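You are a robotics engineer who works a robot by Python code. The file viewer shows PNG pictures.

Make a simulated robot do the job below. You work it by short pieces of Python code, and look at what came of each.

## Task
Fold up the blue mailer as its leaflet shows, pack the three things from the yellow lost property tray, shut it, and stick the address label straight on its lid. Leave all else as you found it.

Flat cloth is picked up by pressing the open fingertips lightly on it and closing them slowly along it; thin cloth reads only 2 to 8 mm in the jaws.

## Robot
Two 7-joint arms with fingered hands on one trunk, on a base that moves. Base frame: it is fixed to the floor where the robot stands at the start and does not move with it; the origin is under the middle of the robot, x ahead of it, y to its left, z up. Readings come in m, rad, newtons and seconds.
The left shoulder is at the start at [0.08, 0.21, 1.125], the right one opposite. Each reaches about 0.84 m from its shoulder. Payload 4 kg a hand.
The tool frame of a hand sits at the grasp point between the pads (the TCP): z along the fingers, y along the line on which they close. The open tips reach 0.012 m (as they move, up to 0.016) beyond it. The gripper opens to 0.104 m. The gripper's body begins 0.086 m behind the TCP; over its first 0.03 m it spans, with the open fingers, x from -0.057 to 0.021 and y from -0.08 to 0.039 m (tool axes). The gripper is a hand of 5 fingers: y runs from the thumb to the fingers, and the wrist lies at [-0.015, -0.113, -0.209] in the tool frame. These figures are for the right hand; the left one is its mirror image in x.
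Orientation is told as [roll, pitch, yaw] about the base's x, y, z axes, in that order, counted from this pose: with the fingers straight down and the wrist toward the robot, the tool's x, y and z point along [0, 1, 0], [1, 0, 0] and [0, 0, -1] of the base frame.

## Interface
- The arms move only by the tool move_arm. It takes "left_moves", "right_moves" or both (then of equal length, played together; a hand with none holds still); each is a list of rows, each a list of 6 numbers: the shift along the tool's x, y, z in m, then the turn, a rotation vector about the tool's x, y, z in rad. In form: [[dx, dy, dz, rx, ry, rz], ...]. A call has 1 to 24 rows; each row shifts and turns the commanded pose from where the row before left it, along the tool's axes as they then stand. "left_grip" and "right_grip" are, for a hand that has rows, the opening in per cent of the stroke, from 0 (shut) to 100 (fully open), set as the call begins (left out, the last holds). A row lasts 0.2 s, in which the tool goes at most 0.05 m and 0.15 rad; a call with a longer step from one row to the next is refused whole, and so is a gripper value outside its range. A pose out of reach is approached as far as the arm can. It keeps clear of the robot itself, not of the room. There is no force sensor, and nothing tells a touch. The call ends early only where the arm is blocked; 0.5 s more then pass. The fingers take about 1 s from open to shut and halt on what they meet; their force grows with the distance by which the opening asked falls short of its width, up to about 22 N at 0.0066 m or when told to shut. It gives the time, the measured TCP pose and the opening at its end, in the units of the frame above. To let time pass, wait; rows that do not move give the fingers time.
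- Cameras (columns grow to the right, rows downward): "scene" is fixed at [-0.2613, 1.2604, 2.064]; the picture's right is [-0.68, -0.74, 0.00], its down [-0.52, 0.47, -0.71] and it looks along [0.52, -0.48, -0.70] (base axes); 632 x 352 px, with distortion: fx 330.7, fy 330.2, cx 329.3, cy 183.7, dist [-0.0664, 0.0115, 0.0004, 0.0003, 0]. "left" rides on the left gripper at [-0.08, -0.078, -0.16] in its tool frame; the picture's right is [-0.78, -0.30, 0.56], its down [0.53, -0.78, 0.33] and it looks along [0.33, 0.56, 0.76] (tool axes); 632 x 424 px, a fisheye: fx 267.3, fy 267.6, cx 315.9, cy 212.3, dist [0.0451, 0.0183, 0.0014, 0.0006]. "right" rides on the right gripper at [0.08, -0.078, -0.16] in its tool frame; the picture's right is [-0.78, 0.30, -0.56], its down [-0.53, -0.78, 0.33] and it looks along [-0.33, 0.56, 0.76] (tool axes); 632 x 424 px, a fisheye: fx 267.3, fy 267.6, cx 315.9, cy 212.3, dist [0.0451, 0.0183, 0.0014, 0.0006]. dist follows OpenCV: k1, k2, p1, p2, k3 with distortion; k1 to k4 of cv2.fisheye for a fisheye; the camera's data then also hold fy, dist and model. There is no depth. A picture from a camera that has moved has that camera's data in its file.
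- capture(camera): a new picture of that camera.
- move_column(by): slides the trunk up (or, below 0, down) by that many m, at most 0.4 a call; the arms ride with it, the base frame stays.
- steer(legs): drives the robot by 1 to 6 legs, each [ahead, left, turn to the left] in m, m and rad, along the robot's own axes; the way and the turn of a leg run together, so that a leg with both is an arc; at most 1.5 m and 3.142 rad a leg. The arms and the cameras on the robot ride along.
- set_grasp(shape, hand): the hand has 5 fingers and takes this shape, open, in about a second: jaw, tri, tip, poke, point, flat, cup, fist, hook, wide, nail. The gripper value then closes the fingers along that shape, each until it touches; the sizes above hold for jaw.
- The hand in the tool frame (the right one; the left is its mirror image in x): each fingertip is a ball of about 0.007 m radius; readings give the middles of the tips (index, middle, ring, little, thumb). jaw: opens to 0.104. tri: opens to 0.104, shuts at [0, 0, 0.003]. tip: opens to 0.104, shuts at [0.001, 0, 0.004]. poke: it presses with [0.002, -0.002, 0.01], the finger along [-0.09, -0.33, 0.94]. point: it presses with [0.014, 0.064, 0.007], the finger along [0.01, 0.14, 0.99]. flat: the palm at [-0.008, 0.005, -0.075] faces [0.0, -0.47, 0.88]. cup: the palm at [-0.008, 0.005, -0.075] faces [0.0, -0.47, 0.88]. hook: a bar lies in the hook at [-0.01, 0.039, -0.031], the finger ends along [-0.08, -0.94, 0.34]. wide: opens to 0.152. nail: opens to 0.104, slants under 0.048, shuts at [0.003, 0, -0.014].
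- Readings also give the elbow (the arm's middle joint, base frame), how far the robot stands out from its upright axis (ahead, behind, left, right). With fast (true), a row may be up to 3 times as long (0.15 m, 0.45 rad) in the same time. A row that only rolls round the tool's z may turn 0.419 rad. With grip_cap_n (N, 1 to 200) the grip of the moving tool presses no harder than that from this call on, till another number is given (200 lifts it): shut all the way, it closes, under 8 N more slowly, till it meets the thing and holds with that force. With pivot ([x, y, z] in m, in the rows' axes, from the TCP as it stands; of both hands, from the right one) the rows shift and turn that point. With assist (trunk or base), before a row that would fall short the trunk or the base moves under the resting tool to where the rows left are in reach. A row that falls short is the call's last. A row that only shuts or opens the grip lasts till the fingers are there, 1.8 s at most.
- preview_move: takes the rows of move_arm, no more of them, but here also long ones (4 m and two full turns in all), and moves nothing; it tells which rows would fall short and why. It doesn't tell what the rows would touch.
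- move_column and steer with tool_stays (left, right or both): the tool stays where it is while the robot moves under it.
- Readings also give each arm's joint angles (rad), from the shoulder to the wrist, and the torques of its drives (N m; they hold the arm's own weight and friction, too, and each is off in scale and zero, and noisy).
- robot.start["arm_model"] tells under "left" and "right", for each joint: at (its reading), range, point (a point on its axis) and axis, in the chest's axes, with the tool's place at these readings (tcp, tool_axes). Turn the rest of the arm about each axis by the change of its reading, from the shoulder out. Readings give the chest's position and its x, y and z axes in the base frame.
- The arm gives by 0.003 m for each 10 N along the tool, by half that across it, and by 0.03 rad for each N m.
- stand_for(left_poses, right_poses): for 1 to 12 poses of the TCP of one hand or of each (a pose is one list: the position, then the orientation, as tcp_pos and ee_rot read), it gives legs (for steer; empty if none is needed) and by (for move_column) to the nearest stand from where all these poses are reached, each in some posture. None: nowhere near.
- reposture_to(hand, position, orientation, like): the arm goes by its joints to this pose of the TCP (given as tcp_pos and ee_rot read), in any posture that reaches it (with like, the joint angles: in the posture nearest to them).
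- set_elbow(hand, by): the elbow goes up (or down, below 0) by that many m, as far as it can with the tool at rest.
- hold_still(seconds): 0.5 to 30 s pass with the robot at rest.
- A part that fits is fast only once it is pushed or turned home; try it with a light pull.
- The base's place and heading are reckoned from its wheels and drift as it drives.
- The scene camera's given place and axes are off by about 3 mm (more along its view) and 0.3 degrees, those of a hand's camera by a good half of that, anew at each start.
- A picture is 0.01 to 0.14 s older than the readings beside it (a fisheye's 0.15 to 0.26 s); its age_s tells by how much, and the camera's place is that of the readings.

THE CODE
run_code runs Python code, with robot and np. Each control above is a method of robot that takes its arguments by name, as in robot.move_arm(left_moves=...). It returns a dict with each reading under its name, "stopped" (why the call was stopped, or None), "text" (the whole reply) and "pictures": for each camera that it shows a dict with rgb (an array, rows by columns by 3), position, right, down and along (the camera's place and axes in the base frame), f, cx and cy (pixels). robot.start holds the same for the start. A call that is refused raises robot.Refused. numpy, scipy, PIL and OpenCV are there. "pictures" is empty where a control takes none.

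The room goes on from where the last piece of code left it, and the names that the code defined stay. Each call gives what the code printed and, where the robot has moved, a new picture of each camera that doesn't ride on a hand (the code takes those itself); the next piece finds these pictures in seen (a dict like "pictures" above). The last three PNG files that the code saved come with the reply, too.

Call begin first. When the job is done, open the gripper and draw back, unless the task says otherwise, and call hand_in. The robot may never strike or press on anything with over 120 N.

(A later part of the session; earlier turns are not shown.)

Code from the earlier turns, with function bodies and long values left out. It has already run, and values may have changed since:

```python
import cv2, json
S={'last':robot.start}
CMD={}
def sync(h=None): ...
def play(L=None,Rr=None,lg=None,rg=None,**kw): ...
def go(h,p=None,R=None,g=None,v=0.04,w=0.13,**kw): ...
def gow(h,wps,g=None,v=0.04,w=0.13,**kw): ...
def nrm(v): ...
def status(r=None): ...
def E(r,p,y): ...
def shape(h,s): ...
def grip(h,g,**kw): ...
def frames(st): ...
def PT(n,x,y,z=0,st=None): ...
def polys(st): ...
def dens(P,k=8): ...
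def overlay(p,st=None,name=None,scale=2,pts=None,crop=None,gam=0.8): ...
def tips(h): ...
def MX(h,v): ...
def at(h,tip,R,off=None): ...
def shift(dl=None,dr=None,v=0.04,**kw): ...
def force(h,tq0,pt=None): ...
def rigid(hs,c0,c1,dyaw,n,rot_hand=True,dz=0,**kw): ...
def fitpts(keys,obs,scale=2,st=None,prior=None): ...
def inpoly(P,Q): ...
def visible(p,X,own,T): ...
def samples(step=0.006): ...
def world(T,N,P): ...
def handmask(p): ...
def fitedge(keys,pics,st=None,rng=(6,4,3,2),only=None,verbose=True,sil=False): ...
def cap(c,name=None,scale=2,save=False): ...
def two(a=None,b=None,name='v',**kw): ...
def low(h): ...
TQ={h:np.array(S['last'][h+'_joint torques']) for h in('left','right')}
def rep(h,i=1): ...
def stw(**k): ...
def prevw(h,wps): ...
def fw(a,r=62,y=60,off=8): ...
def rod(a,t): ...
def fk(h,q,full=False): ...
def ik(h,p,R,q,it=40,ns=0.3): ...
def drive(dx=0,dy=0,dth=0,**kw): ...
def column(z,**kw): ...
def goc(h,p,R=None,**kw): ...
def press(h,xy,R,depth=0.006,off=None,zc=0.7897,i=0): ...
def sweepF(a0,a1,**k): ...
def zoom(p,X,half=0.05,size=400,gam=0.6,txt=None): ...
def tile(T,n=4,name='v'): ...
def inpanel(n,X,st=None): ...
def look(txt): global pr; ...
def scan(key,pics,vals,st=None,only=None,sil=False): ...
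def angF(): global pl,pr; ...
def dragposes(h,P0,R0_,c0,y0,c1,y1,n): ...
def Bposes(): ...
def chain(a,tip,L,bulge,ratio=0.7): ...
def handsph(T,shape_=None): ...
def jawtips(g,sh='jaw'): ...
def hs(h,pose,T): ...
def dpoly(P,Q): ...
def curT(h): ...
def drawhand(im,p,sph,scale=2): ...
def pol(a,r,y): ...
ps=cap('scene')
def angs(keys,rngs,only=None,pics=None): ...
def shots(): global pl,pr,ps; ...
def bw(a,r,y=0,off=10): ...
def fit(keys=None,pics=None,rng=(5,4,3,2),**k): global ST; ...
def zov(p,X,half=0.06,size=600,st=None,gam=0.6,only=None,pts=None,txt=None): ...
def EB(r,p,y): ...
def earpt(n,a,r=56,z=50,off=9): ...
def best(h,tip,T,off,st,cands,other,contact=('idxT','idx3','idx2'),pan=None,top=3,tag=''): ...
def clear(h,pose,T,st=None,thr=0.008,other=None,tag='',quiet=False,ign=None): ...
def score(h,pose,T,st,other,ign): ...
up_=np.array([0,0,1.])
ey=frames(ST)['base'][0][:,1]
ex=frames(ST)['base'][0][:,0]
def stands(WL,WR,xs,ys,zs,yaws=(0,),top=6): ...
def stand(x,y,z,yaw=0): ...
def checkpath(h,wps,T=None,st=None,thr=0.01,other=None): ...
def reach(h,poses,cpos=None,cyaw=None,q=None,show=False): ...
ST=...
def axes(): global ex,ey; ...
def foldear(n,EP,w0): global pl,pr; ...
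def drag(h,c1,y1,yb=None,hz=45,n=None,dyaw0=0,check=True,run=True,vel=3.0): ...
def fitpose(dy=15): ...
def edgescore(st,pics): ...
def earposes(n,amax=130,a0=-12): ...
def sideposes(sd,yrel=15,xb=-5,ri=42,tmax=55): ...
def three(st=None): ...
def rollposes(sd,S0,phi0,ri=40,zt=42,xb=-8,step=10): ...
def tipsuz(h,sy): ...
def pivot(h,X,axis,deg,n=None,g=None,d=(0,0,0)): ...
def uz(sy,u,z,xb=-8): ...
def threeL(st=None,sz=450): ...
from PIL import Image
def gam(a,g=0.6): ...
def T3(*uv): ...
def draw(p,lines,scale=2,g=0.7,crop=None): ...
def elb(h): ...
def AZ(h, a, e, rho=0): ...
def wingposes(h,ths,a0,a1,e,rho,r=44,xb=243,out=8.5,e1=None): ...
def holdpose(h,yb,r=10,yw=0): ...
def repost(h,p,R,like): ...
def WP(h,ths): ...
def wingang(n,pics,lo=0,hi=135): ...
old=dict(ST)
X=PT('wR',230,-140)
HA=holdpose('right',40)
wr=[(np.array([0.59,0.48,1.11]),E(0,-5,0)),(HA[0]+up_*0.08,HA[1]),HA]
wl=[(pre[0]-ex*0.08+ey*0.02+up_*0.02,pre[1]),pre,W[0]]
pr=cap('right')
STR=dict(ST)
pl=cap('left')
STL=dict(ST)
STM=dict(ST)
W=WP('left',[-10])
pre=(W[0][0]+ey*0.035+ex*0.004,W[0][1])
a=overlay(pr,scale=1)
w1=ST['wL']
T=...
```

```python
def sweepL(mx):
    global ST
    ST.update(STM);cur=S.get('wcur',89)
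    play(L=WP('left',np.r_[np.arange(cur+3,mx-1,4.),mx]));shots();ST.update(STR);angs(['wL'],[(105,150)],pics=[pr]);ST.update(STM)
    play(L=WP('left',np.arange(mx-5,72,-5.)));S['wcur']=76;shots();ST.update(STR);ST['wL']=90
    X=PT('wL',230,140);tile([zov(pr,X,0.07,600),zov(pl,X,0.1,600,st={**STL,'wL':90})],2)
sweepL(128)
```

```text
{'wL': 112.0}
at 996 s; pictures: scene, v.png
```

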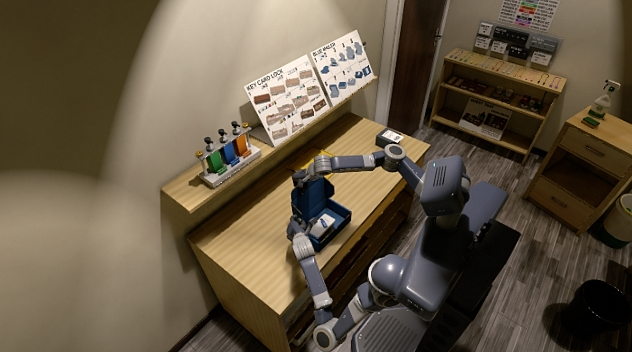

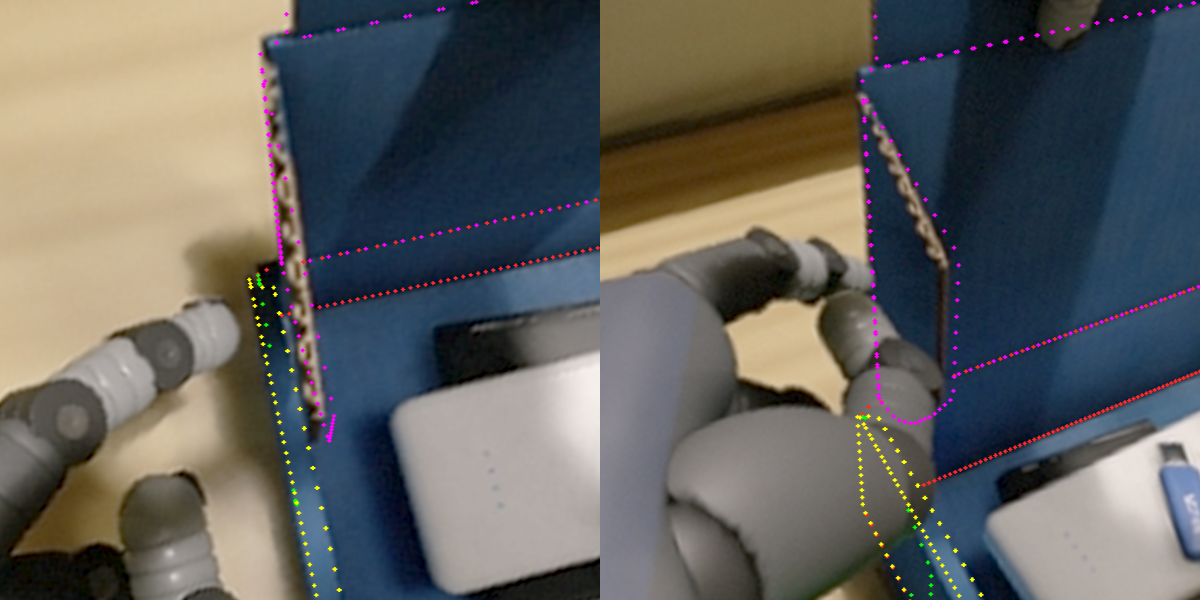

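```python
sweepL(132)
```

```text
{'wL': 134.0}
at 1003 s; pictures: scene, v.png
```

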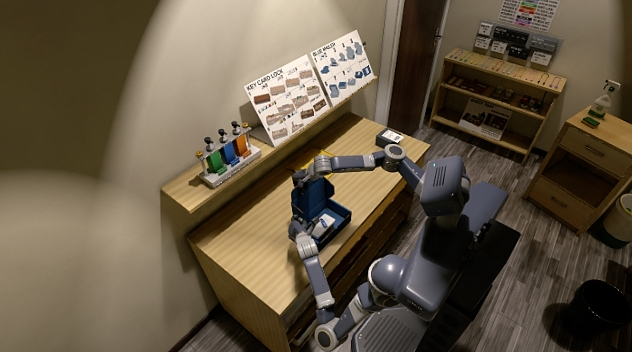

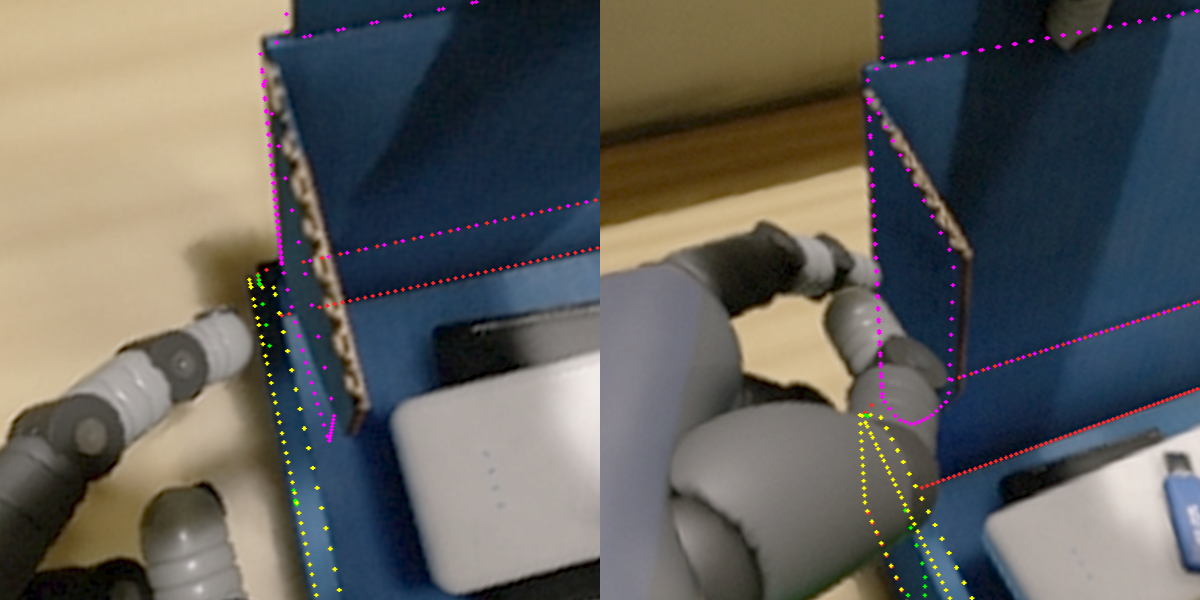

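```python
ST['wL']=95.5
go('left',CMD['left'][0]+ey*0.09+ex*0.0+up_*0.03,AZ('left',85,30,0))
go('right',CMD['right'][0]+up_*0.005,v=0.004);grip('right',22);sync()
shots();fit(['x','y','yaw','lid','tuck'],[pr]);axes();ST0=dict(ST)
def tuckposes(ths,r=40,yb=10,lead=None):
    W=[]
    for th in ths:
        ld=np.interp(th,[0,12,35,70,105],[0,18,22,3,-20]) if lead is None else lead
        X=PT('tuck',297.4+r,yb,0,{**ST0,'tuck':th});R=EB(0,-(th+ld+ST0['lid']+ST0['B']-90),0)
        W.append((X-R@np.array([0,0,0.003]),R))
    return W
tt=[0,12,35,70,90,105];W=tuckposes(tt)
oth=hs('left',CMD['left'],curT('left'))
for w_,t in zip(W,tt): clear('right',w_,jawtips(2),{**ST0,'tuck':t},thr=0.025,other=oth,ign={'tuck':['idxT','midT','ringT','thT','idx3','mid3','ring3','th3','litT','lit3']},tag=t)
prevw('right',W);reach('right',W,show=True);two()
```

```text
edge {'x': 0.5872, 'y': 0.5285, 'yaw': -7.2, 'lid': -1.4, 'tuck': 1.6} n 226 med 0.37
0 tuck-idx2:9
12 tuck-idx2:3
35 tuck-lit3:-4
70 tuck-idx2:8
90 tuck-th2:8
105 tuck-th2:4
right every row is in reach
[ 0.08  1.62 -1.16  0.94  0.91 -1.54  0.82] e 0.000 elbow [0.39 0.32 1.15]
[ 0.26  1.46 -1.32  1.5   0.39 -1.42  1.22] e 0.000 elbow [0.37 0.26 1.11]
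[ 0.31  1.12 -1.44  1.68 -0.41 -1.37  1.4 ] e 0.000 elbow [0.34 0.26 1.02]
[ 0.34  0.79 -1.43  1.63 -1.04 -1.21  1.53] e 0.000 elbow [0.28 0.28 0.93]
[ 0.33  0.63 -1.36  1.53 -1.36 -1.11  1.67] e 0.000 elbow [0.25 0.29 0.9 ]
[ 0.31  0.57 -1.32  1.44 -1.57 -1.1   1.82] e 0.000 elbow [0.24 0.3  0.89]
at 1007 s; pictures: scene, v.png
```

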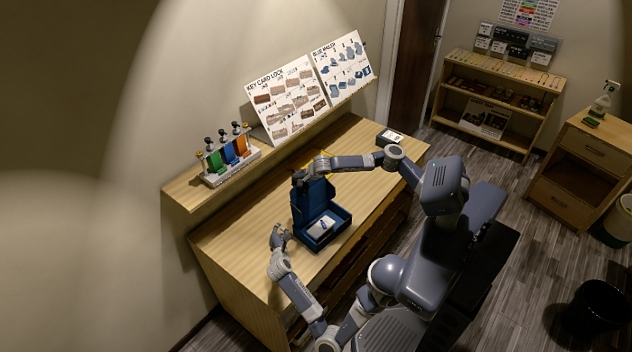

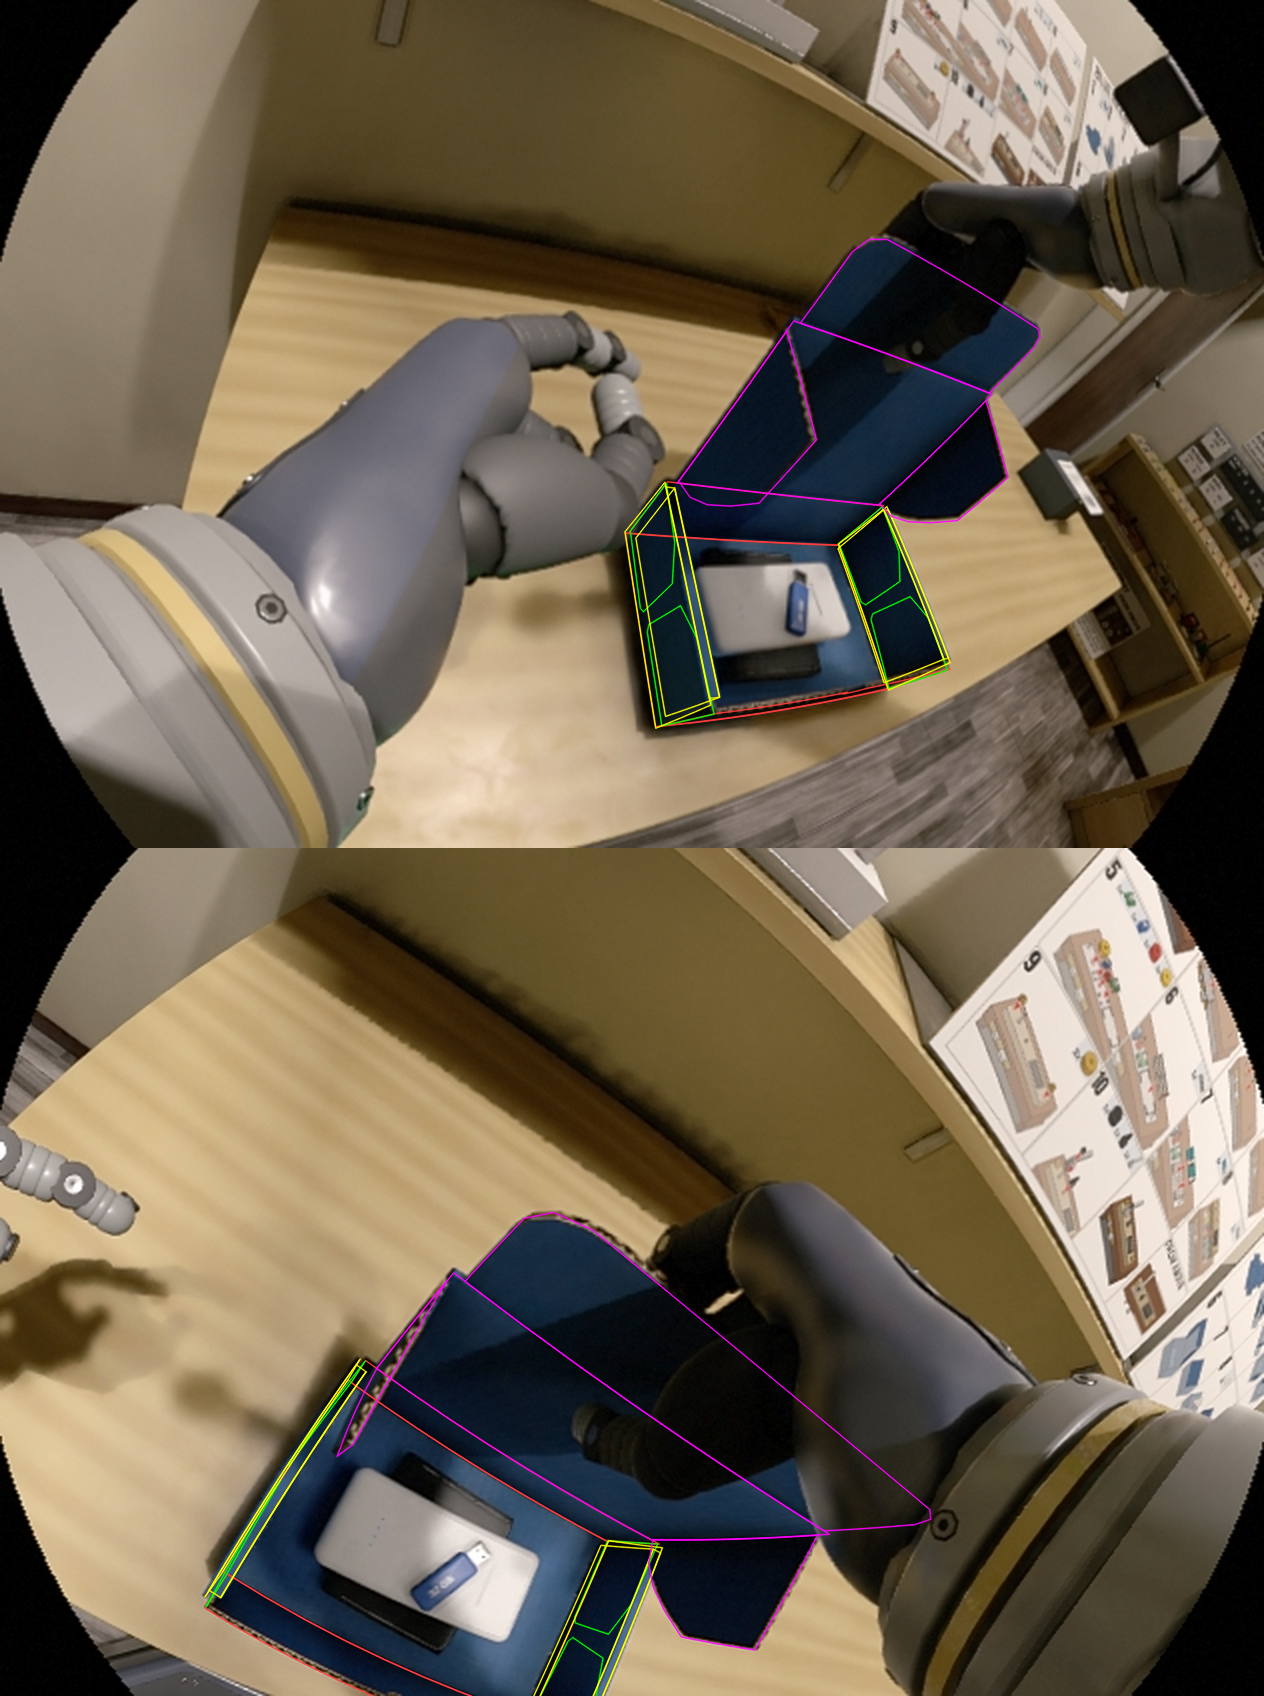

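```python
fit(['x','y','yaw','lid','tuck','B']);axes();ST0=dict(ST)
W=tuckposes([0]);go('right',CMD['right'][0]+up_*0.03,v=0.01);goc('right',*W[0]);TQ['right']=np.array(S['last']['right_joint torques'])
grip('right',0);rep('right')
play(Rr=tuckposes(np.r_[np.arange(1,12,1.5),np.arange(12,41,2.5)]));rep('right');print(S['last']['right_finger_gap'])
shots()
def lidtuck(pics=None,lr=(-10,40),tr=(0,130)):
    ST['lid']=scan('lid',pics or [pl,pr],np.arange(*lr,1.),only=['lid','wL','wR'])
    ST['tuck']=scan('tuck',pics or [pl,pr],np.arange(*tr,1.));fit(['x','y','yaw','lid','tuck'],pics,rng=(3,2,2));axes()
lidtuck();print([inpanel('tuck',t).round(1) for t in tips('right')[[0,1,4]]]);two()
```

```text
edge {'x': 0.5874, 'y': 0.5286, 'yaw': -7.1, 'lid': -0.8, 'tuck': 1.3, 'B': 87.5} n 416 med 0.5
r cmd [0.6785 0.5274 1.0471] err [ 1.   0.2 -1.7] tipz [1041.  1042.3 1045.  1057.5 1043.5] F [-0.7 -0.2 -0.5]
r cmd [0.6501 0.5309 1.0381] err [-0.7  1.  -0.4] tipz [1041.1 1041.3 1041.5 1048.4 1031.9] F [ 7.3  2.4 -5.6]
0.0
edge {'x': 0.5903, 'y': 0.5281, 'yaw': -6.2, 'lid': -4.9, 'tuck': 39.5} n 51 med 0.61
[array([347.6,  15.1,   8.1]), array([347.8,  -0.1,   8.4]), array([343.2,  10.1,  19.9])]
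at 1016 s; pictures: scene, v.png
```

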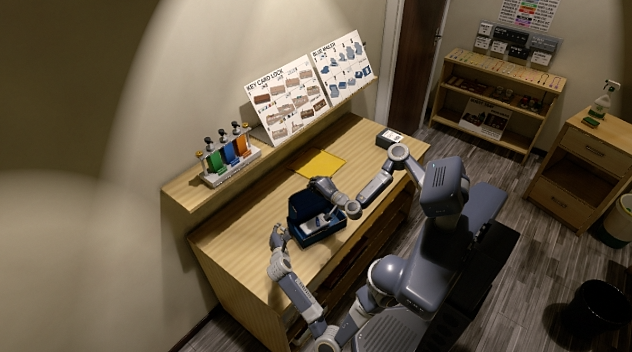

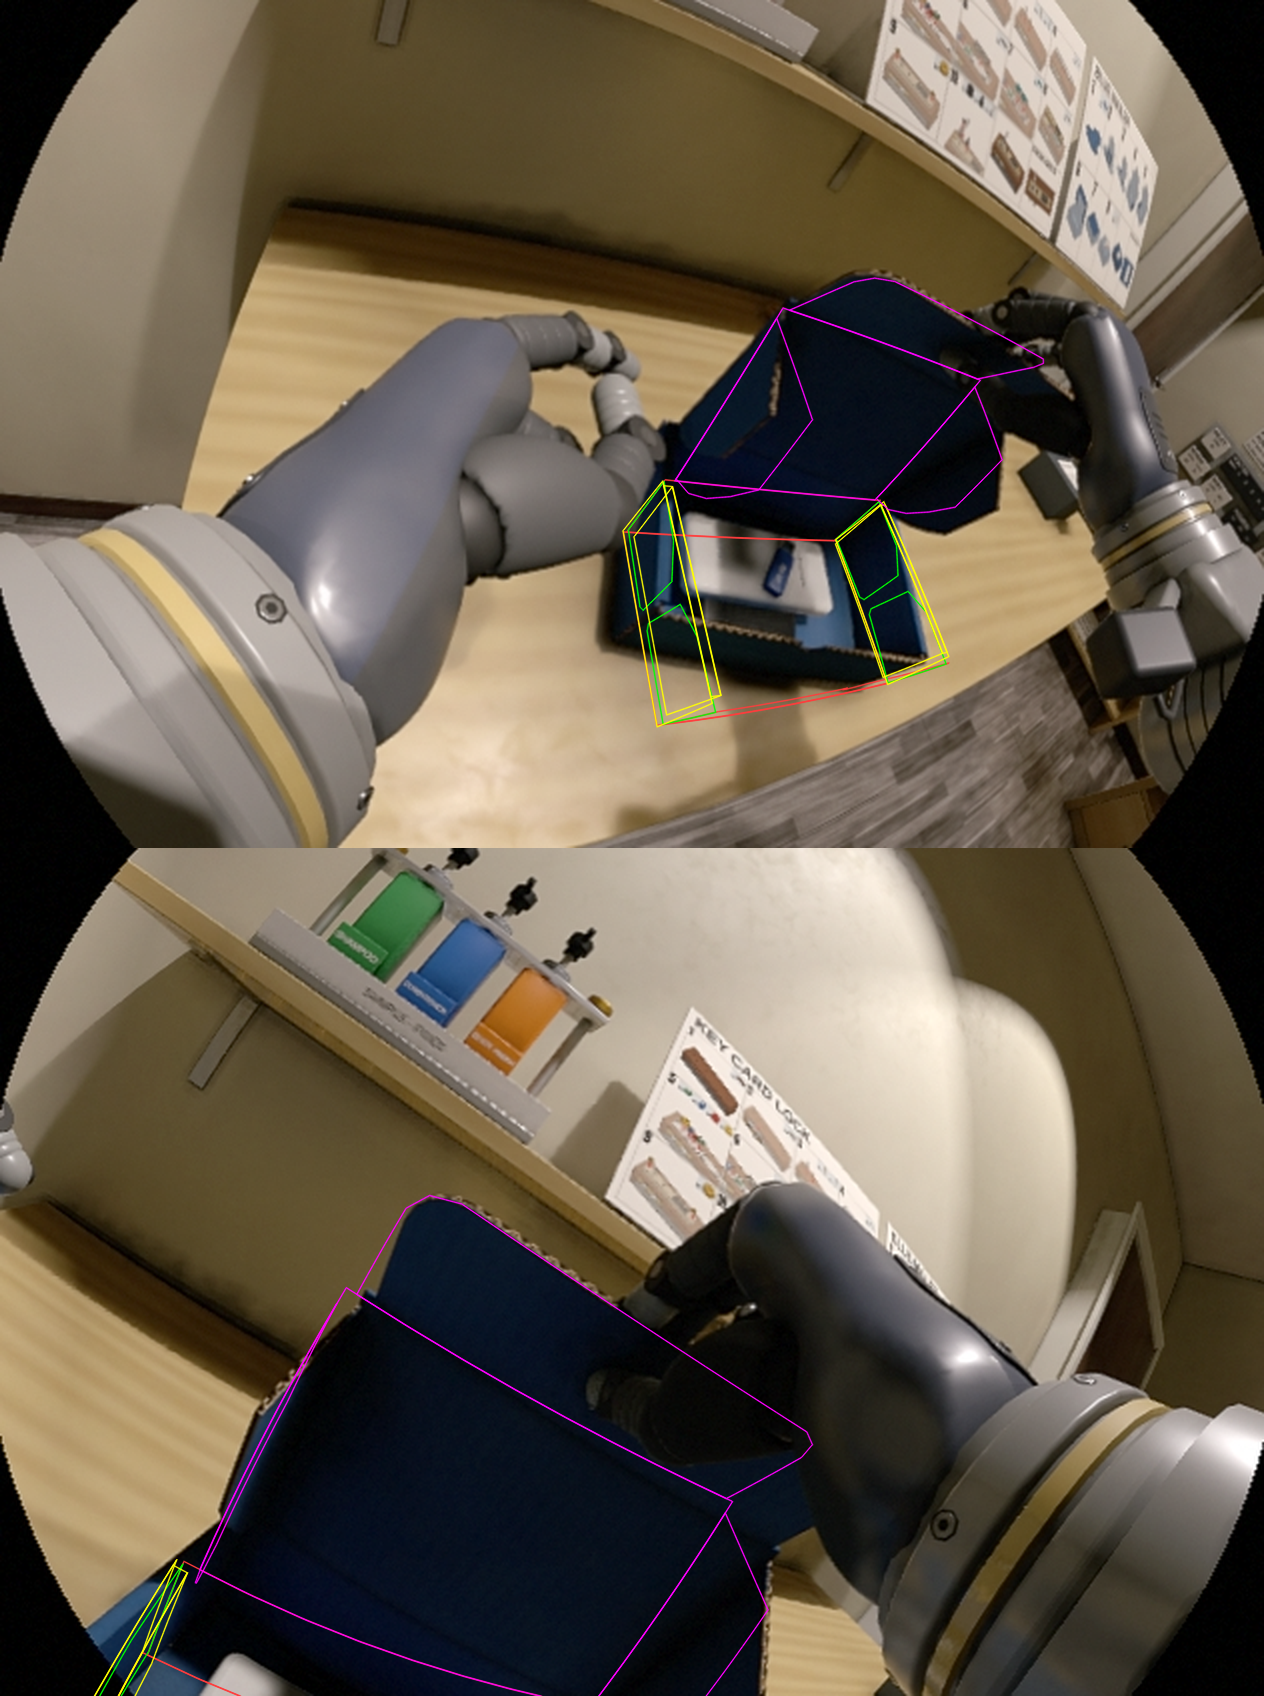

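```python
a=gam(cv2.resize(pl['rgb'][120:360,280:560],None,fx=4.5,fy=4.5,interpolation=cv2.INTER_CUBIC),0.45)
b=gam(cv2.resize(ps['rgb'][150:270,250:390],None,fx=9,fy=9,interpolation=cv2.INTER_CUBIC),0.5)
Image.fromarray(a).save('v.png');Image.fromarray(b).save('v2.png')
```

```text
at 1016 s; pictures: v.png, v2.png
```

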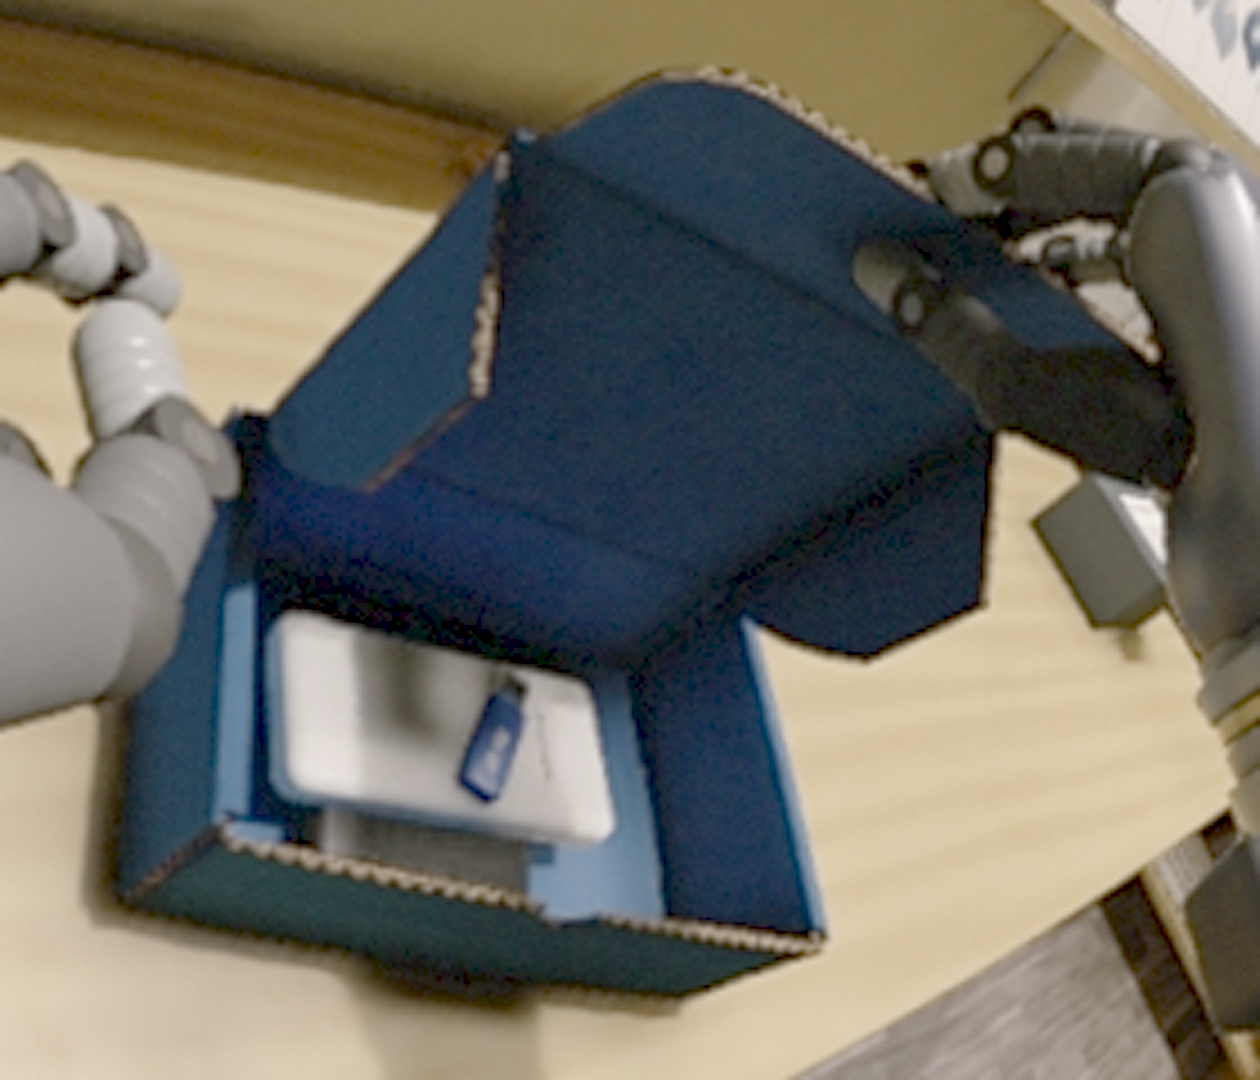

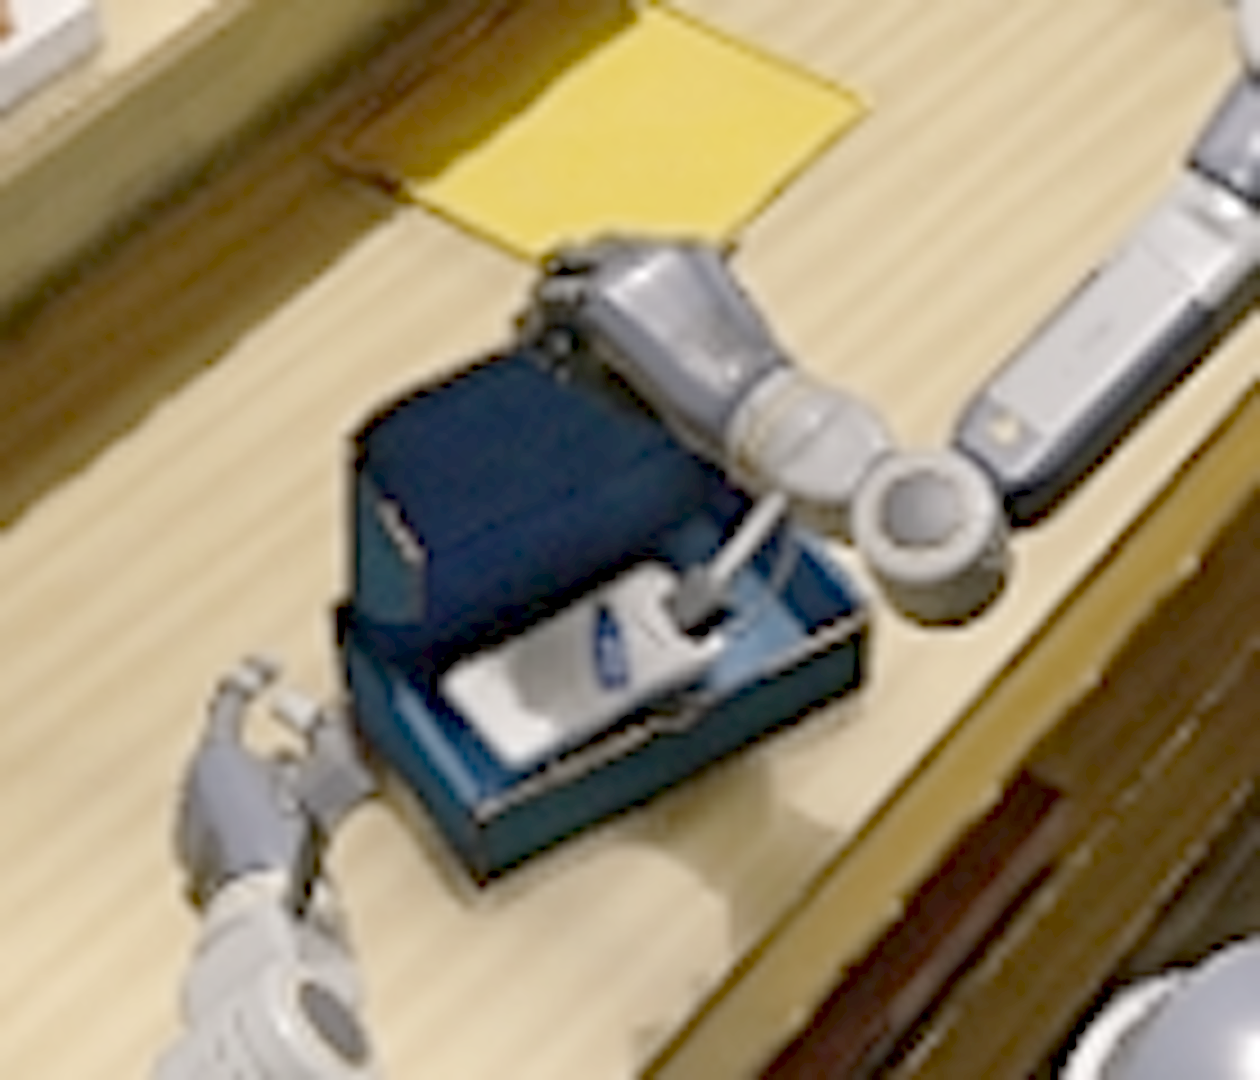

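```python
def c45(u,v): return ((u/4.5+280)*2,(v/4.5+120)*2)
def c9(u,v): return ((u/9+250)*2,(v/9+150)*2)
obs=[(pl,'F',(-148.4,117),c45(222,832)),(pl,'F',(-148.4,-117),c45(822,942)),(pl,'base',(-76.4,120),c45(122,897)),(pl,'base',(-76.4,-120),c45(680,995)),
(pl,'lid',(297.4,109),c45(520,135)),(pl,'lid',(297.4,-109),c45(992,420)),(pl,'wL',(269,172),c45(480,392)),(pl,'wL',(213,172),c45(370,488)),(pl,'wR',(269,-172),c45(986,604)),(pl,'wR',(213,-172),c45(868,658)),(pl,'B',(148.4,117),c45(236,412)),
(ps,'base',(-76.4,120),c9(483,885)),(ps,'base',(-76.4,-120),c9(862,683)),(pr,'lid',(297.4,109),(362,1291-848))]
st=fitpts(['x','y','z','yaw','roll','pitch','lid'],obs,st={**ST0,'lid':15,'yaw':-25})
ST.update(st);ST['tuck']=scan('tuck',[pl,pr],np.arange(0,70,1.));print(ST['tuck'])
fit(['x','y','z','yaw','roll','pitch','lid','tuck']);axes()
print([PT('base',a,b)[2].round(4) for a in(-76,76) for b in (120,-120)],[inpanel('tuck',t).round(1) for t in tips('right')[[0,1,2,4]]]);two()
```

```text
fit {'x': 0.6228, 'y': 0.5328, 'z': 0.7857, 'yaw': -20.0, 'roll': 0.1, 'pitch': -0.3, 'lid': 13.5} res [ 1.5  1.5 -0.1  1.2 -0.6  0.2  1.4 -0.2 -1.1  0.5  4.3 -2.6 -0.3  0.1 -1.3  0.2 -1.5 -0.3 -3.3  0.6  1.7 -2.4 -2.3 -0.2 -1.2  0.5  2.3 -0.2]
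20.0
edge {'x': 0.6222, 'y': 0.5347, 'z': 0.7827, 'yaw': -19.9, 'roll': 0.8, 'pitch': -0.9, 'lid': 10.8, 'tuck': 22.3} n 78 med 0.18
[np.float64(0.7832), np.float64(0.78), np.float64(0.7855), np.float64(0.7823)] [array([341.9,  16.5,  -0.6]), array([340.4,   1.7,  -3.5]), array([341.5, -15.8,  -2.8]), array([336.8,   9.7,   9.9])]
at 1016 s; pictures: v.png
```

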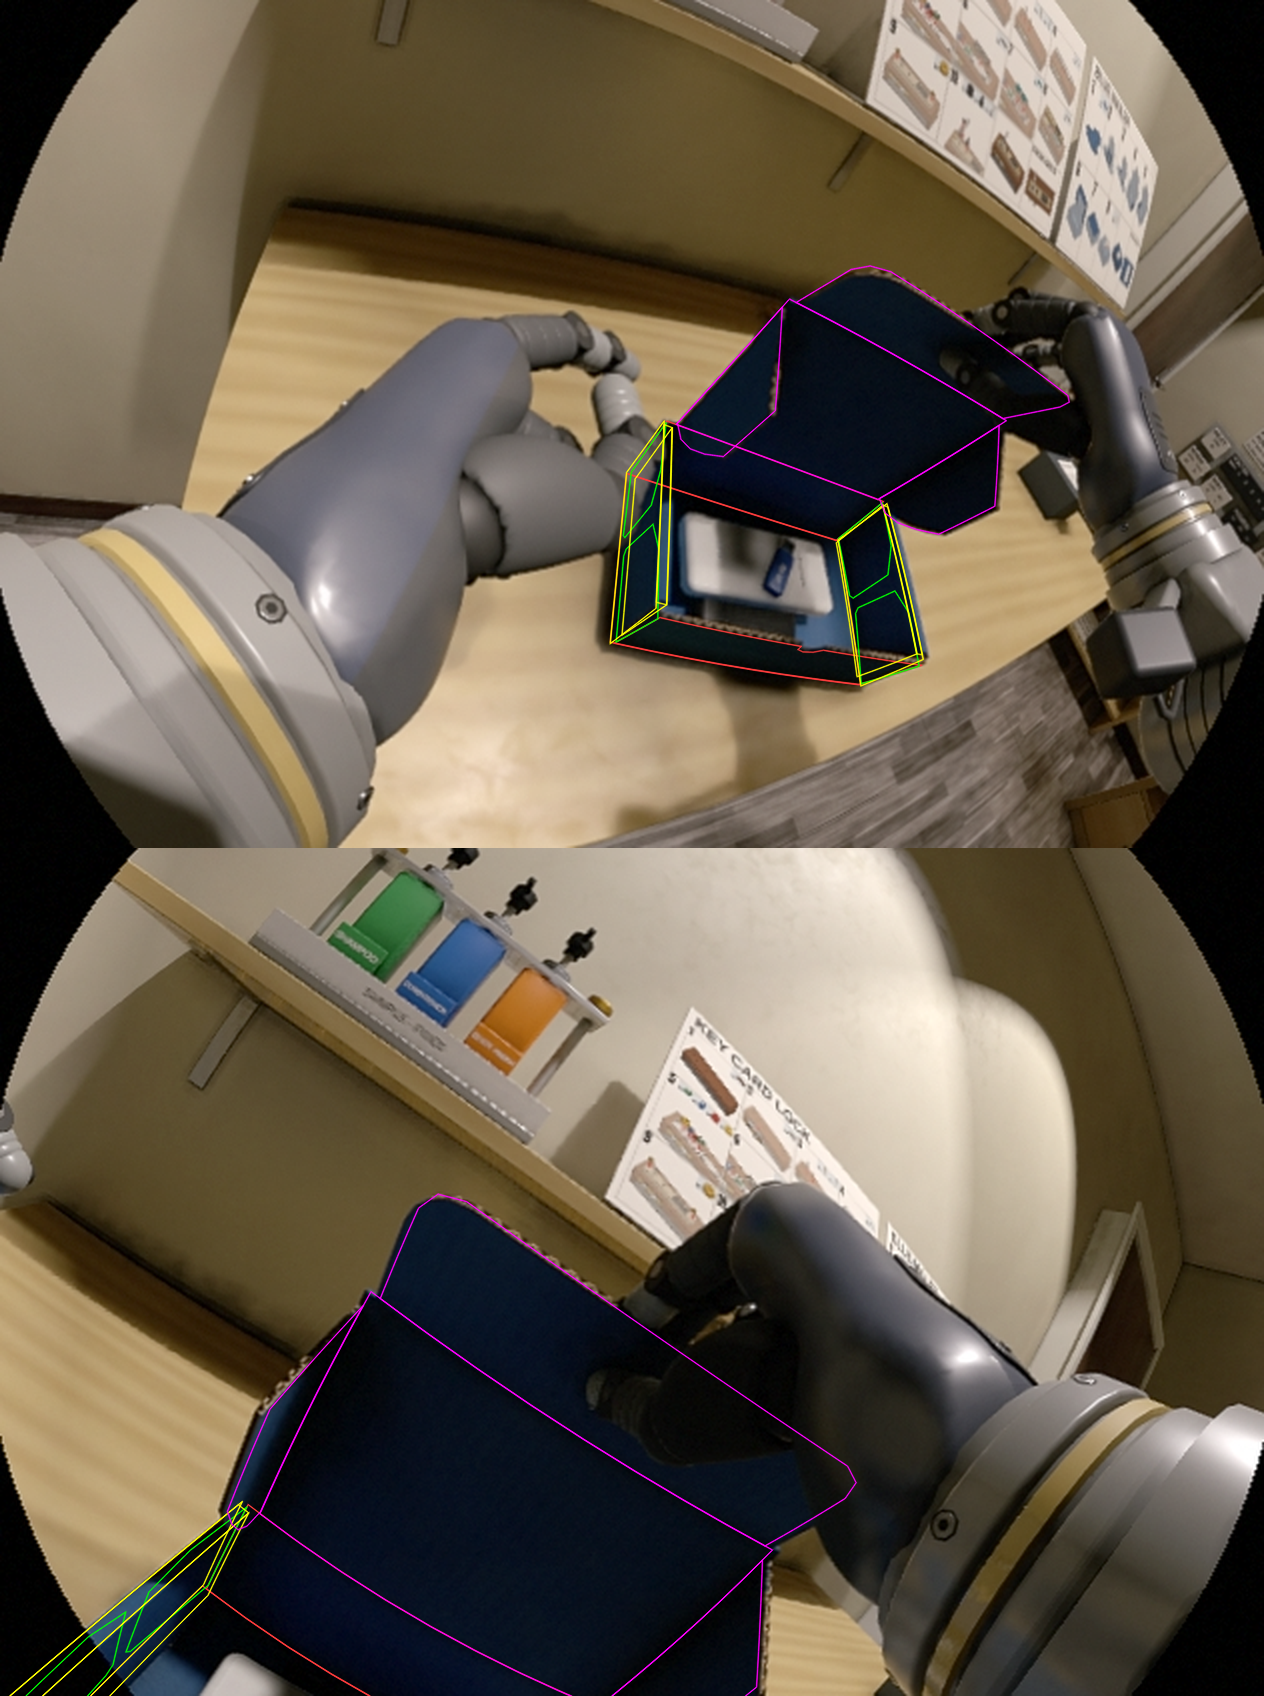

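```python
ST.update(z=0.7835,roll=0,pitch=0)
p,R=CMD['right'];go('right',p+[0.006,-0.002,0.004],EB(0,-40,8),v=0.004,w=0.05)
grip('right',70);sync('right');go('right',CMD['right'][0]+up_*0.05-ex*0.03,EB(0,-25,10),v=0.02)
go('right',[0.56,0.42,1.10],E(0,-20,10));shots()
ST.update(lid=5,tuck=10);fit(['x','y','yaw','lid','tuck'],rng=(14,10,6,4,3,2));axes();two()
```

```text
edge {'x': 0.6151, 'y': 0.5368, 'yaw': -23.1, 'lid': 7.3, 'tuck': 1.9} n 331 med 0.53
at 1022 s; pictures: scene, v.png
```

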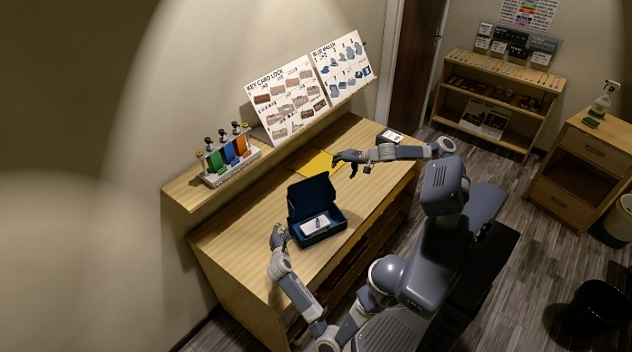

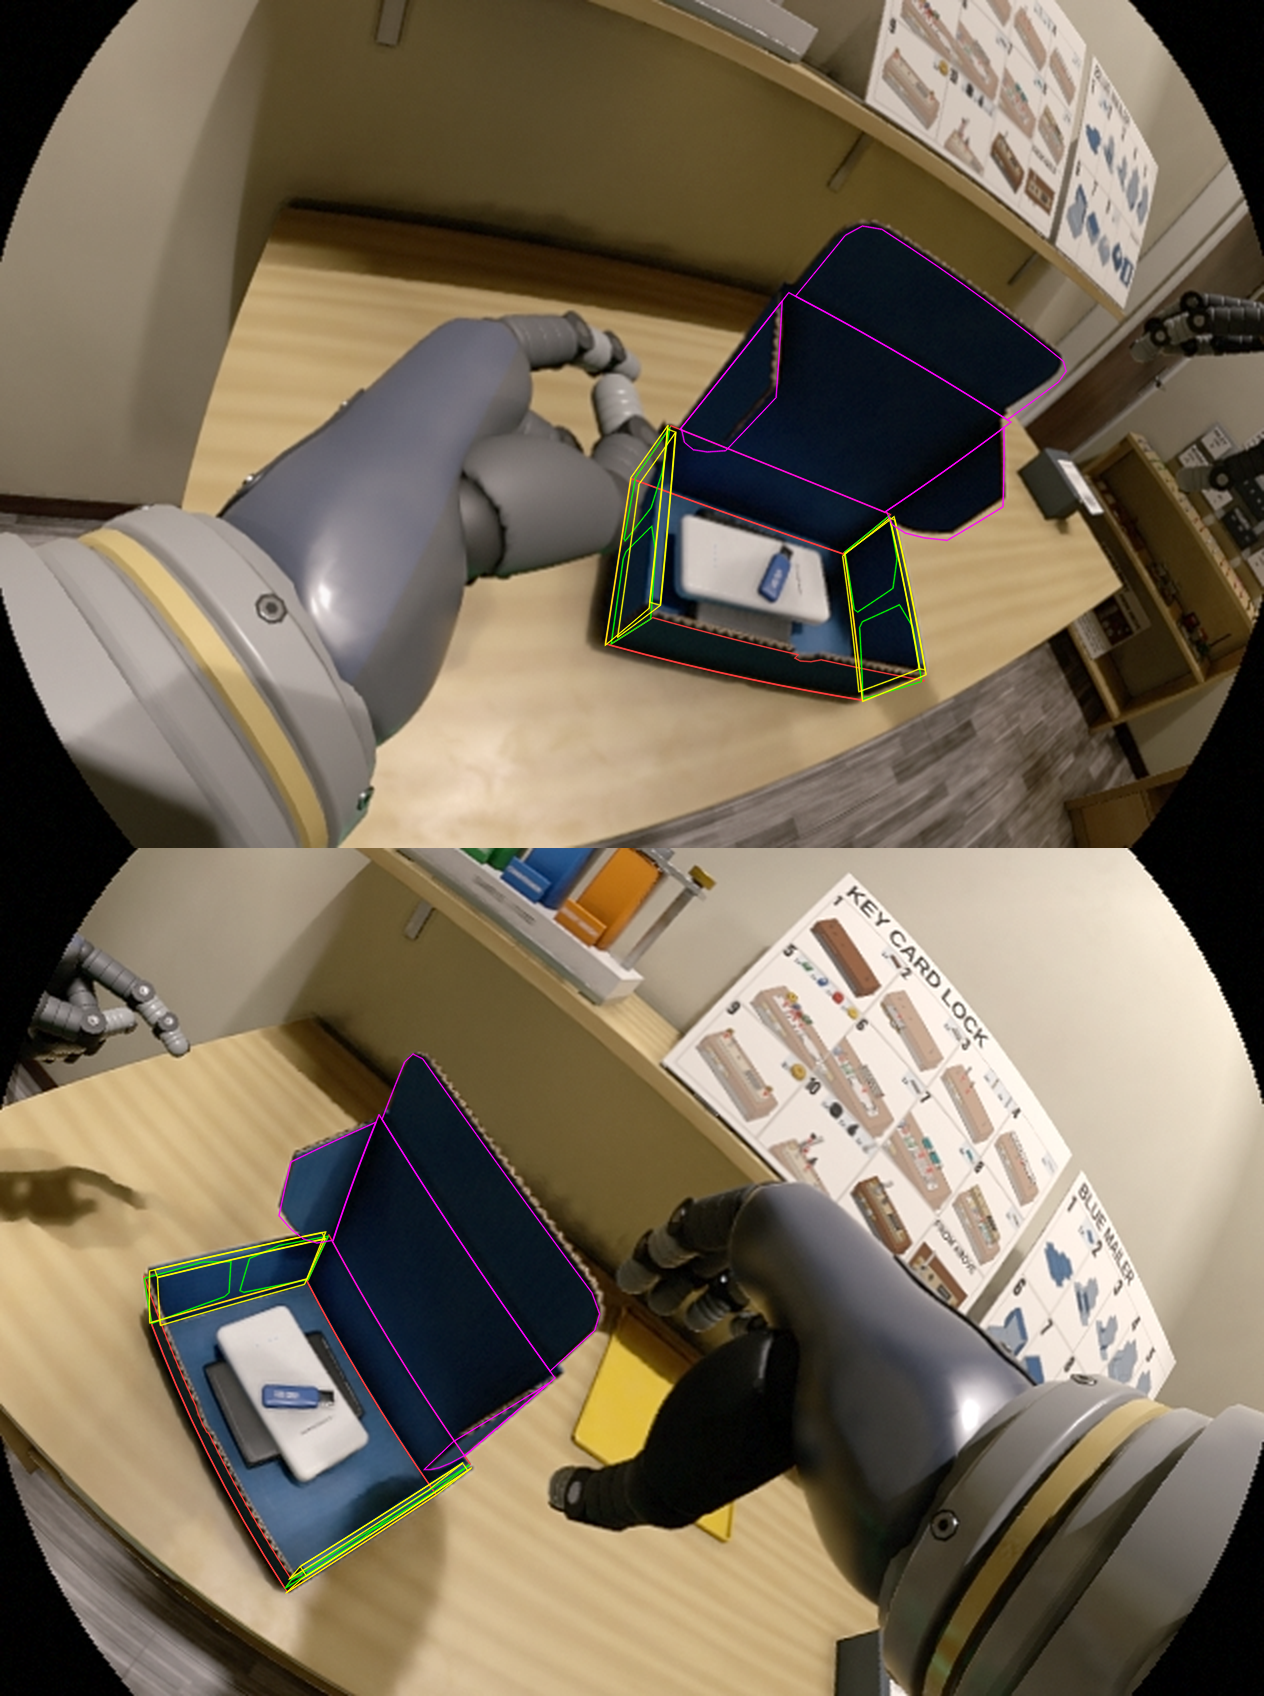

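```python
ST.update(lid=5,tuck=6);fit(['x','y','yaw','lid','tuck','B']);axes();ST0=dict(ST)
def tuckY(ths,r=45,yb=-8,comp=True):
    W=[];SS=[]
    for th in ths:
        t0=ST0['tuck'];lid=np.interp(th,[t0,30,95],[ST0['lid'],0,-4]);ld=np.interp(th,[0,60,100],[0,0,-12])
        st={**ST0,'tuck':th,'lid':lid};X=PT('tuck',297.4+r,yb,0,st);H=PT('lid',148.4,yb,0,st)
        X=X+nrm(H-X)*(np.interp(th,[t0,t0+8,t0+16,45,90],[0,0.006,0.008,0.006,0.004]) if comp else 0)
        R=EB(0,-(th+ld+lid+ST0['B']-90),0);W.append((X-R@np.array([0,0,0.003]),R));SS.append(st)
    return W,SS
tt=[ST0['tuck'],20,40,70,98];W,SS=tuckY(tt,comp=False)
VR=(PT('base',20,-300,0)+up_*0.20,AZ('right',85,25,0));oth=hs('right',VR,jawtips(70))
for w_,s in zip(W,SS): clear('left',w_,jawtips(2),s,thr=0.025,other=oth,ign={'tuck':['idxT','midT','ringT','thT','idx3','mid3','ring3','th3']},tag=s['tuck'])
print(reach('left',W,show=True));stands(W,[VR],[0.0,0.05,0.1],[0.55,0.62,0.7],[1.15,1.2],(-3.5,-15),top=5)
prevw('right',[VR]);checkpath('right',[VR],thr=0.03)
```

```text
edge {'x': 0.6152, 'y': 0.5368, 'yaw': -23.3, 'lid': -1.5, 'tuck': 9.3, 'B': 92.6} n 323 med 0.47
9.341612970109056 tuck-litT:2
20 tuck-litT:2
40 tuck-litT:2
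70 tuck-litT:3
98 tuck-litT:5
[ 0.09  1.47 -1.05  1.17  0.78 -1.31  0.59] e 0.000 elbow [0.42 0.82 1.11]
[ 0.2   1.36 -1.1   1.42  0.58 -1.21  0.74] e 0.000 elbow [0.41 0.85 1.07]
[ 0.33  1.09 -1.2   1.68  0.06 -0.99  0.95] e 0.000 elbow [0.37 0.88 1.  ]
[ 0.35  0.58 -1.12  1.65 -0.98 -0.51  1.38] e 0.000 elbow [0.27 0.86 0.89]
[ 0.39  0.65 -1.39  1.36 -1.83 -0.82  2.32] e 0.000 elbow [0.28 0.87 0.9 ]
0.36
[  0.54   0.     0.7    1.15 -15.     0.54   0.85]
[ 0.5   0.    0.7   1.15 -3.5   0.5   0.67]
[  0.49   0.05   0.7    1.15 -15.     0.49   0.76]
[ 0.47  0.05  0.7   1.15 -3.5   0.47  0.56]
[  0.47   0.05   0.62   1.15 -15.     0.47   0.57]
right every row is in reach
right path {}
at 1022 s; pictures: scene
```

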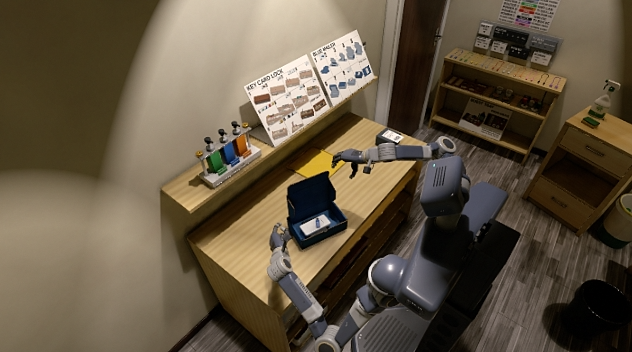

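```python
go('right',*VR)
go('left',[0.50,0.70,1.08],EB(0,-15,0),g=100);shape('left','jaw');shape('left','tri');print(curT('left'))
for g in (0,35):
    grip('left',g);print(g,S['last']['left_finger_gap'],curT('left').round(4).tolist())
    if g==0: TRI0=curT('left')
TRI35=curT('left');sync()
shots();ST.update(B=88,lid=4,tuck=7);fit(['x','y','yaw','lid','tuck','B'],rng=(6,4,3,2));axes();two()
```

```text
[[ 0.008   0.0564  0.0037]
 [-0.0087  0.0596  0.0027]
 [-0.0246 -0.0078 -0.0497]
 [-0.0372 -0.0076 -0.056 ]
 [ 0.0005 -0.0594  0.0017]]
0 0.02 [[0.0071, 0.0347, 0.0086], [-0.0099, -0.0084, -0.002], [-0.0245, -0.0072, -0.0615], [-0.0357, -0.0083, -0.0666], [0.0054, 0.0181, -0.0082]]
35 0.0362 [[0.0092, 0.0244, 0.0038], [-0.0087, 0.0247, 0.0036], [-0.0246, -0.0063, -0.0551], [-0.0361, -0.0083, -0.0615], [0.0003, -0.026, 0.0029]]
edge {'x': 0.6131, 'y': 0.538, 'yaw': -22.1, 'lid': 4.9, 'tuck': 11.2, 'B': 86.6} n 513 med 0.62
at 1037 s; pictures: scene, v.png
```

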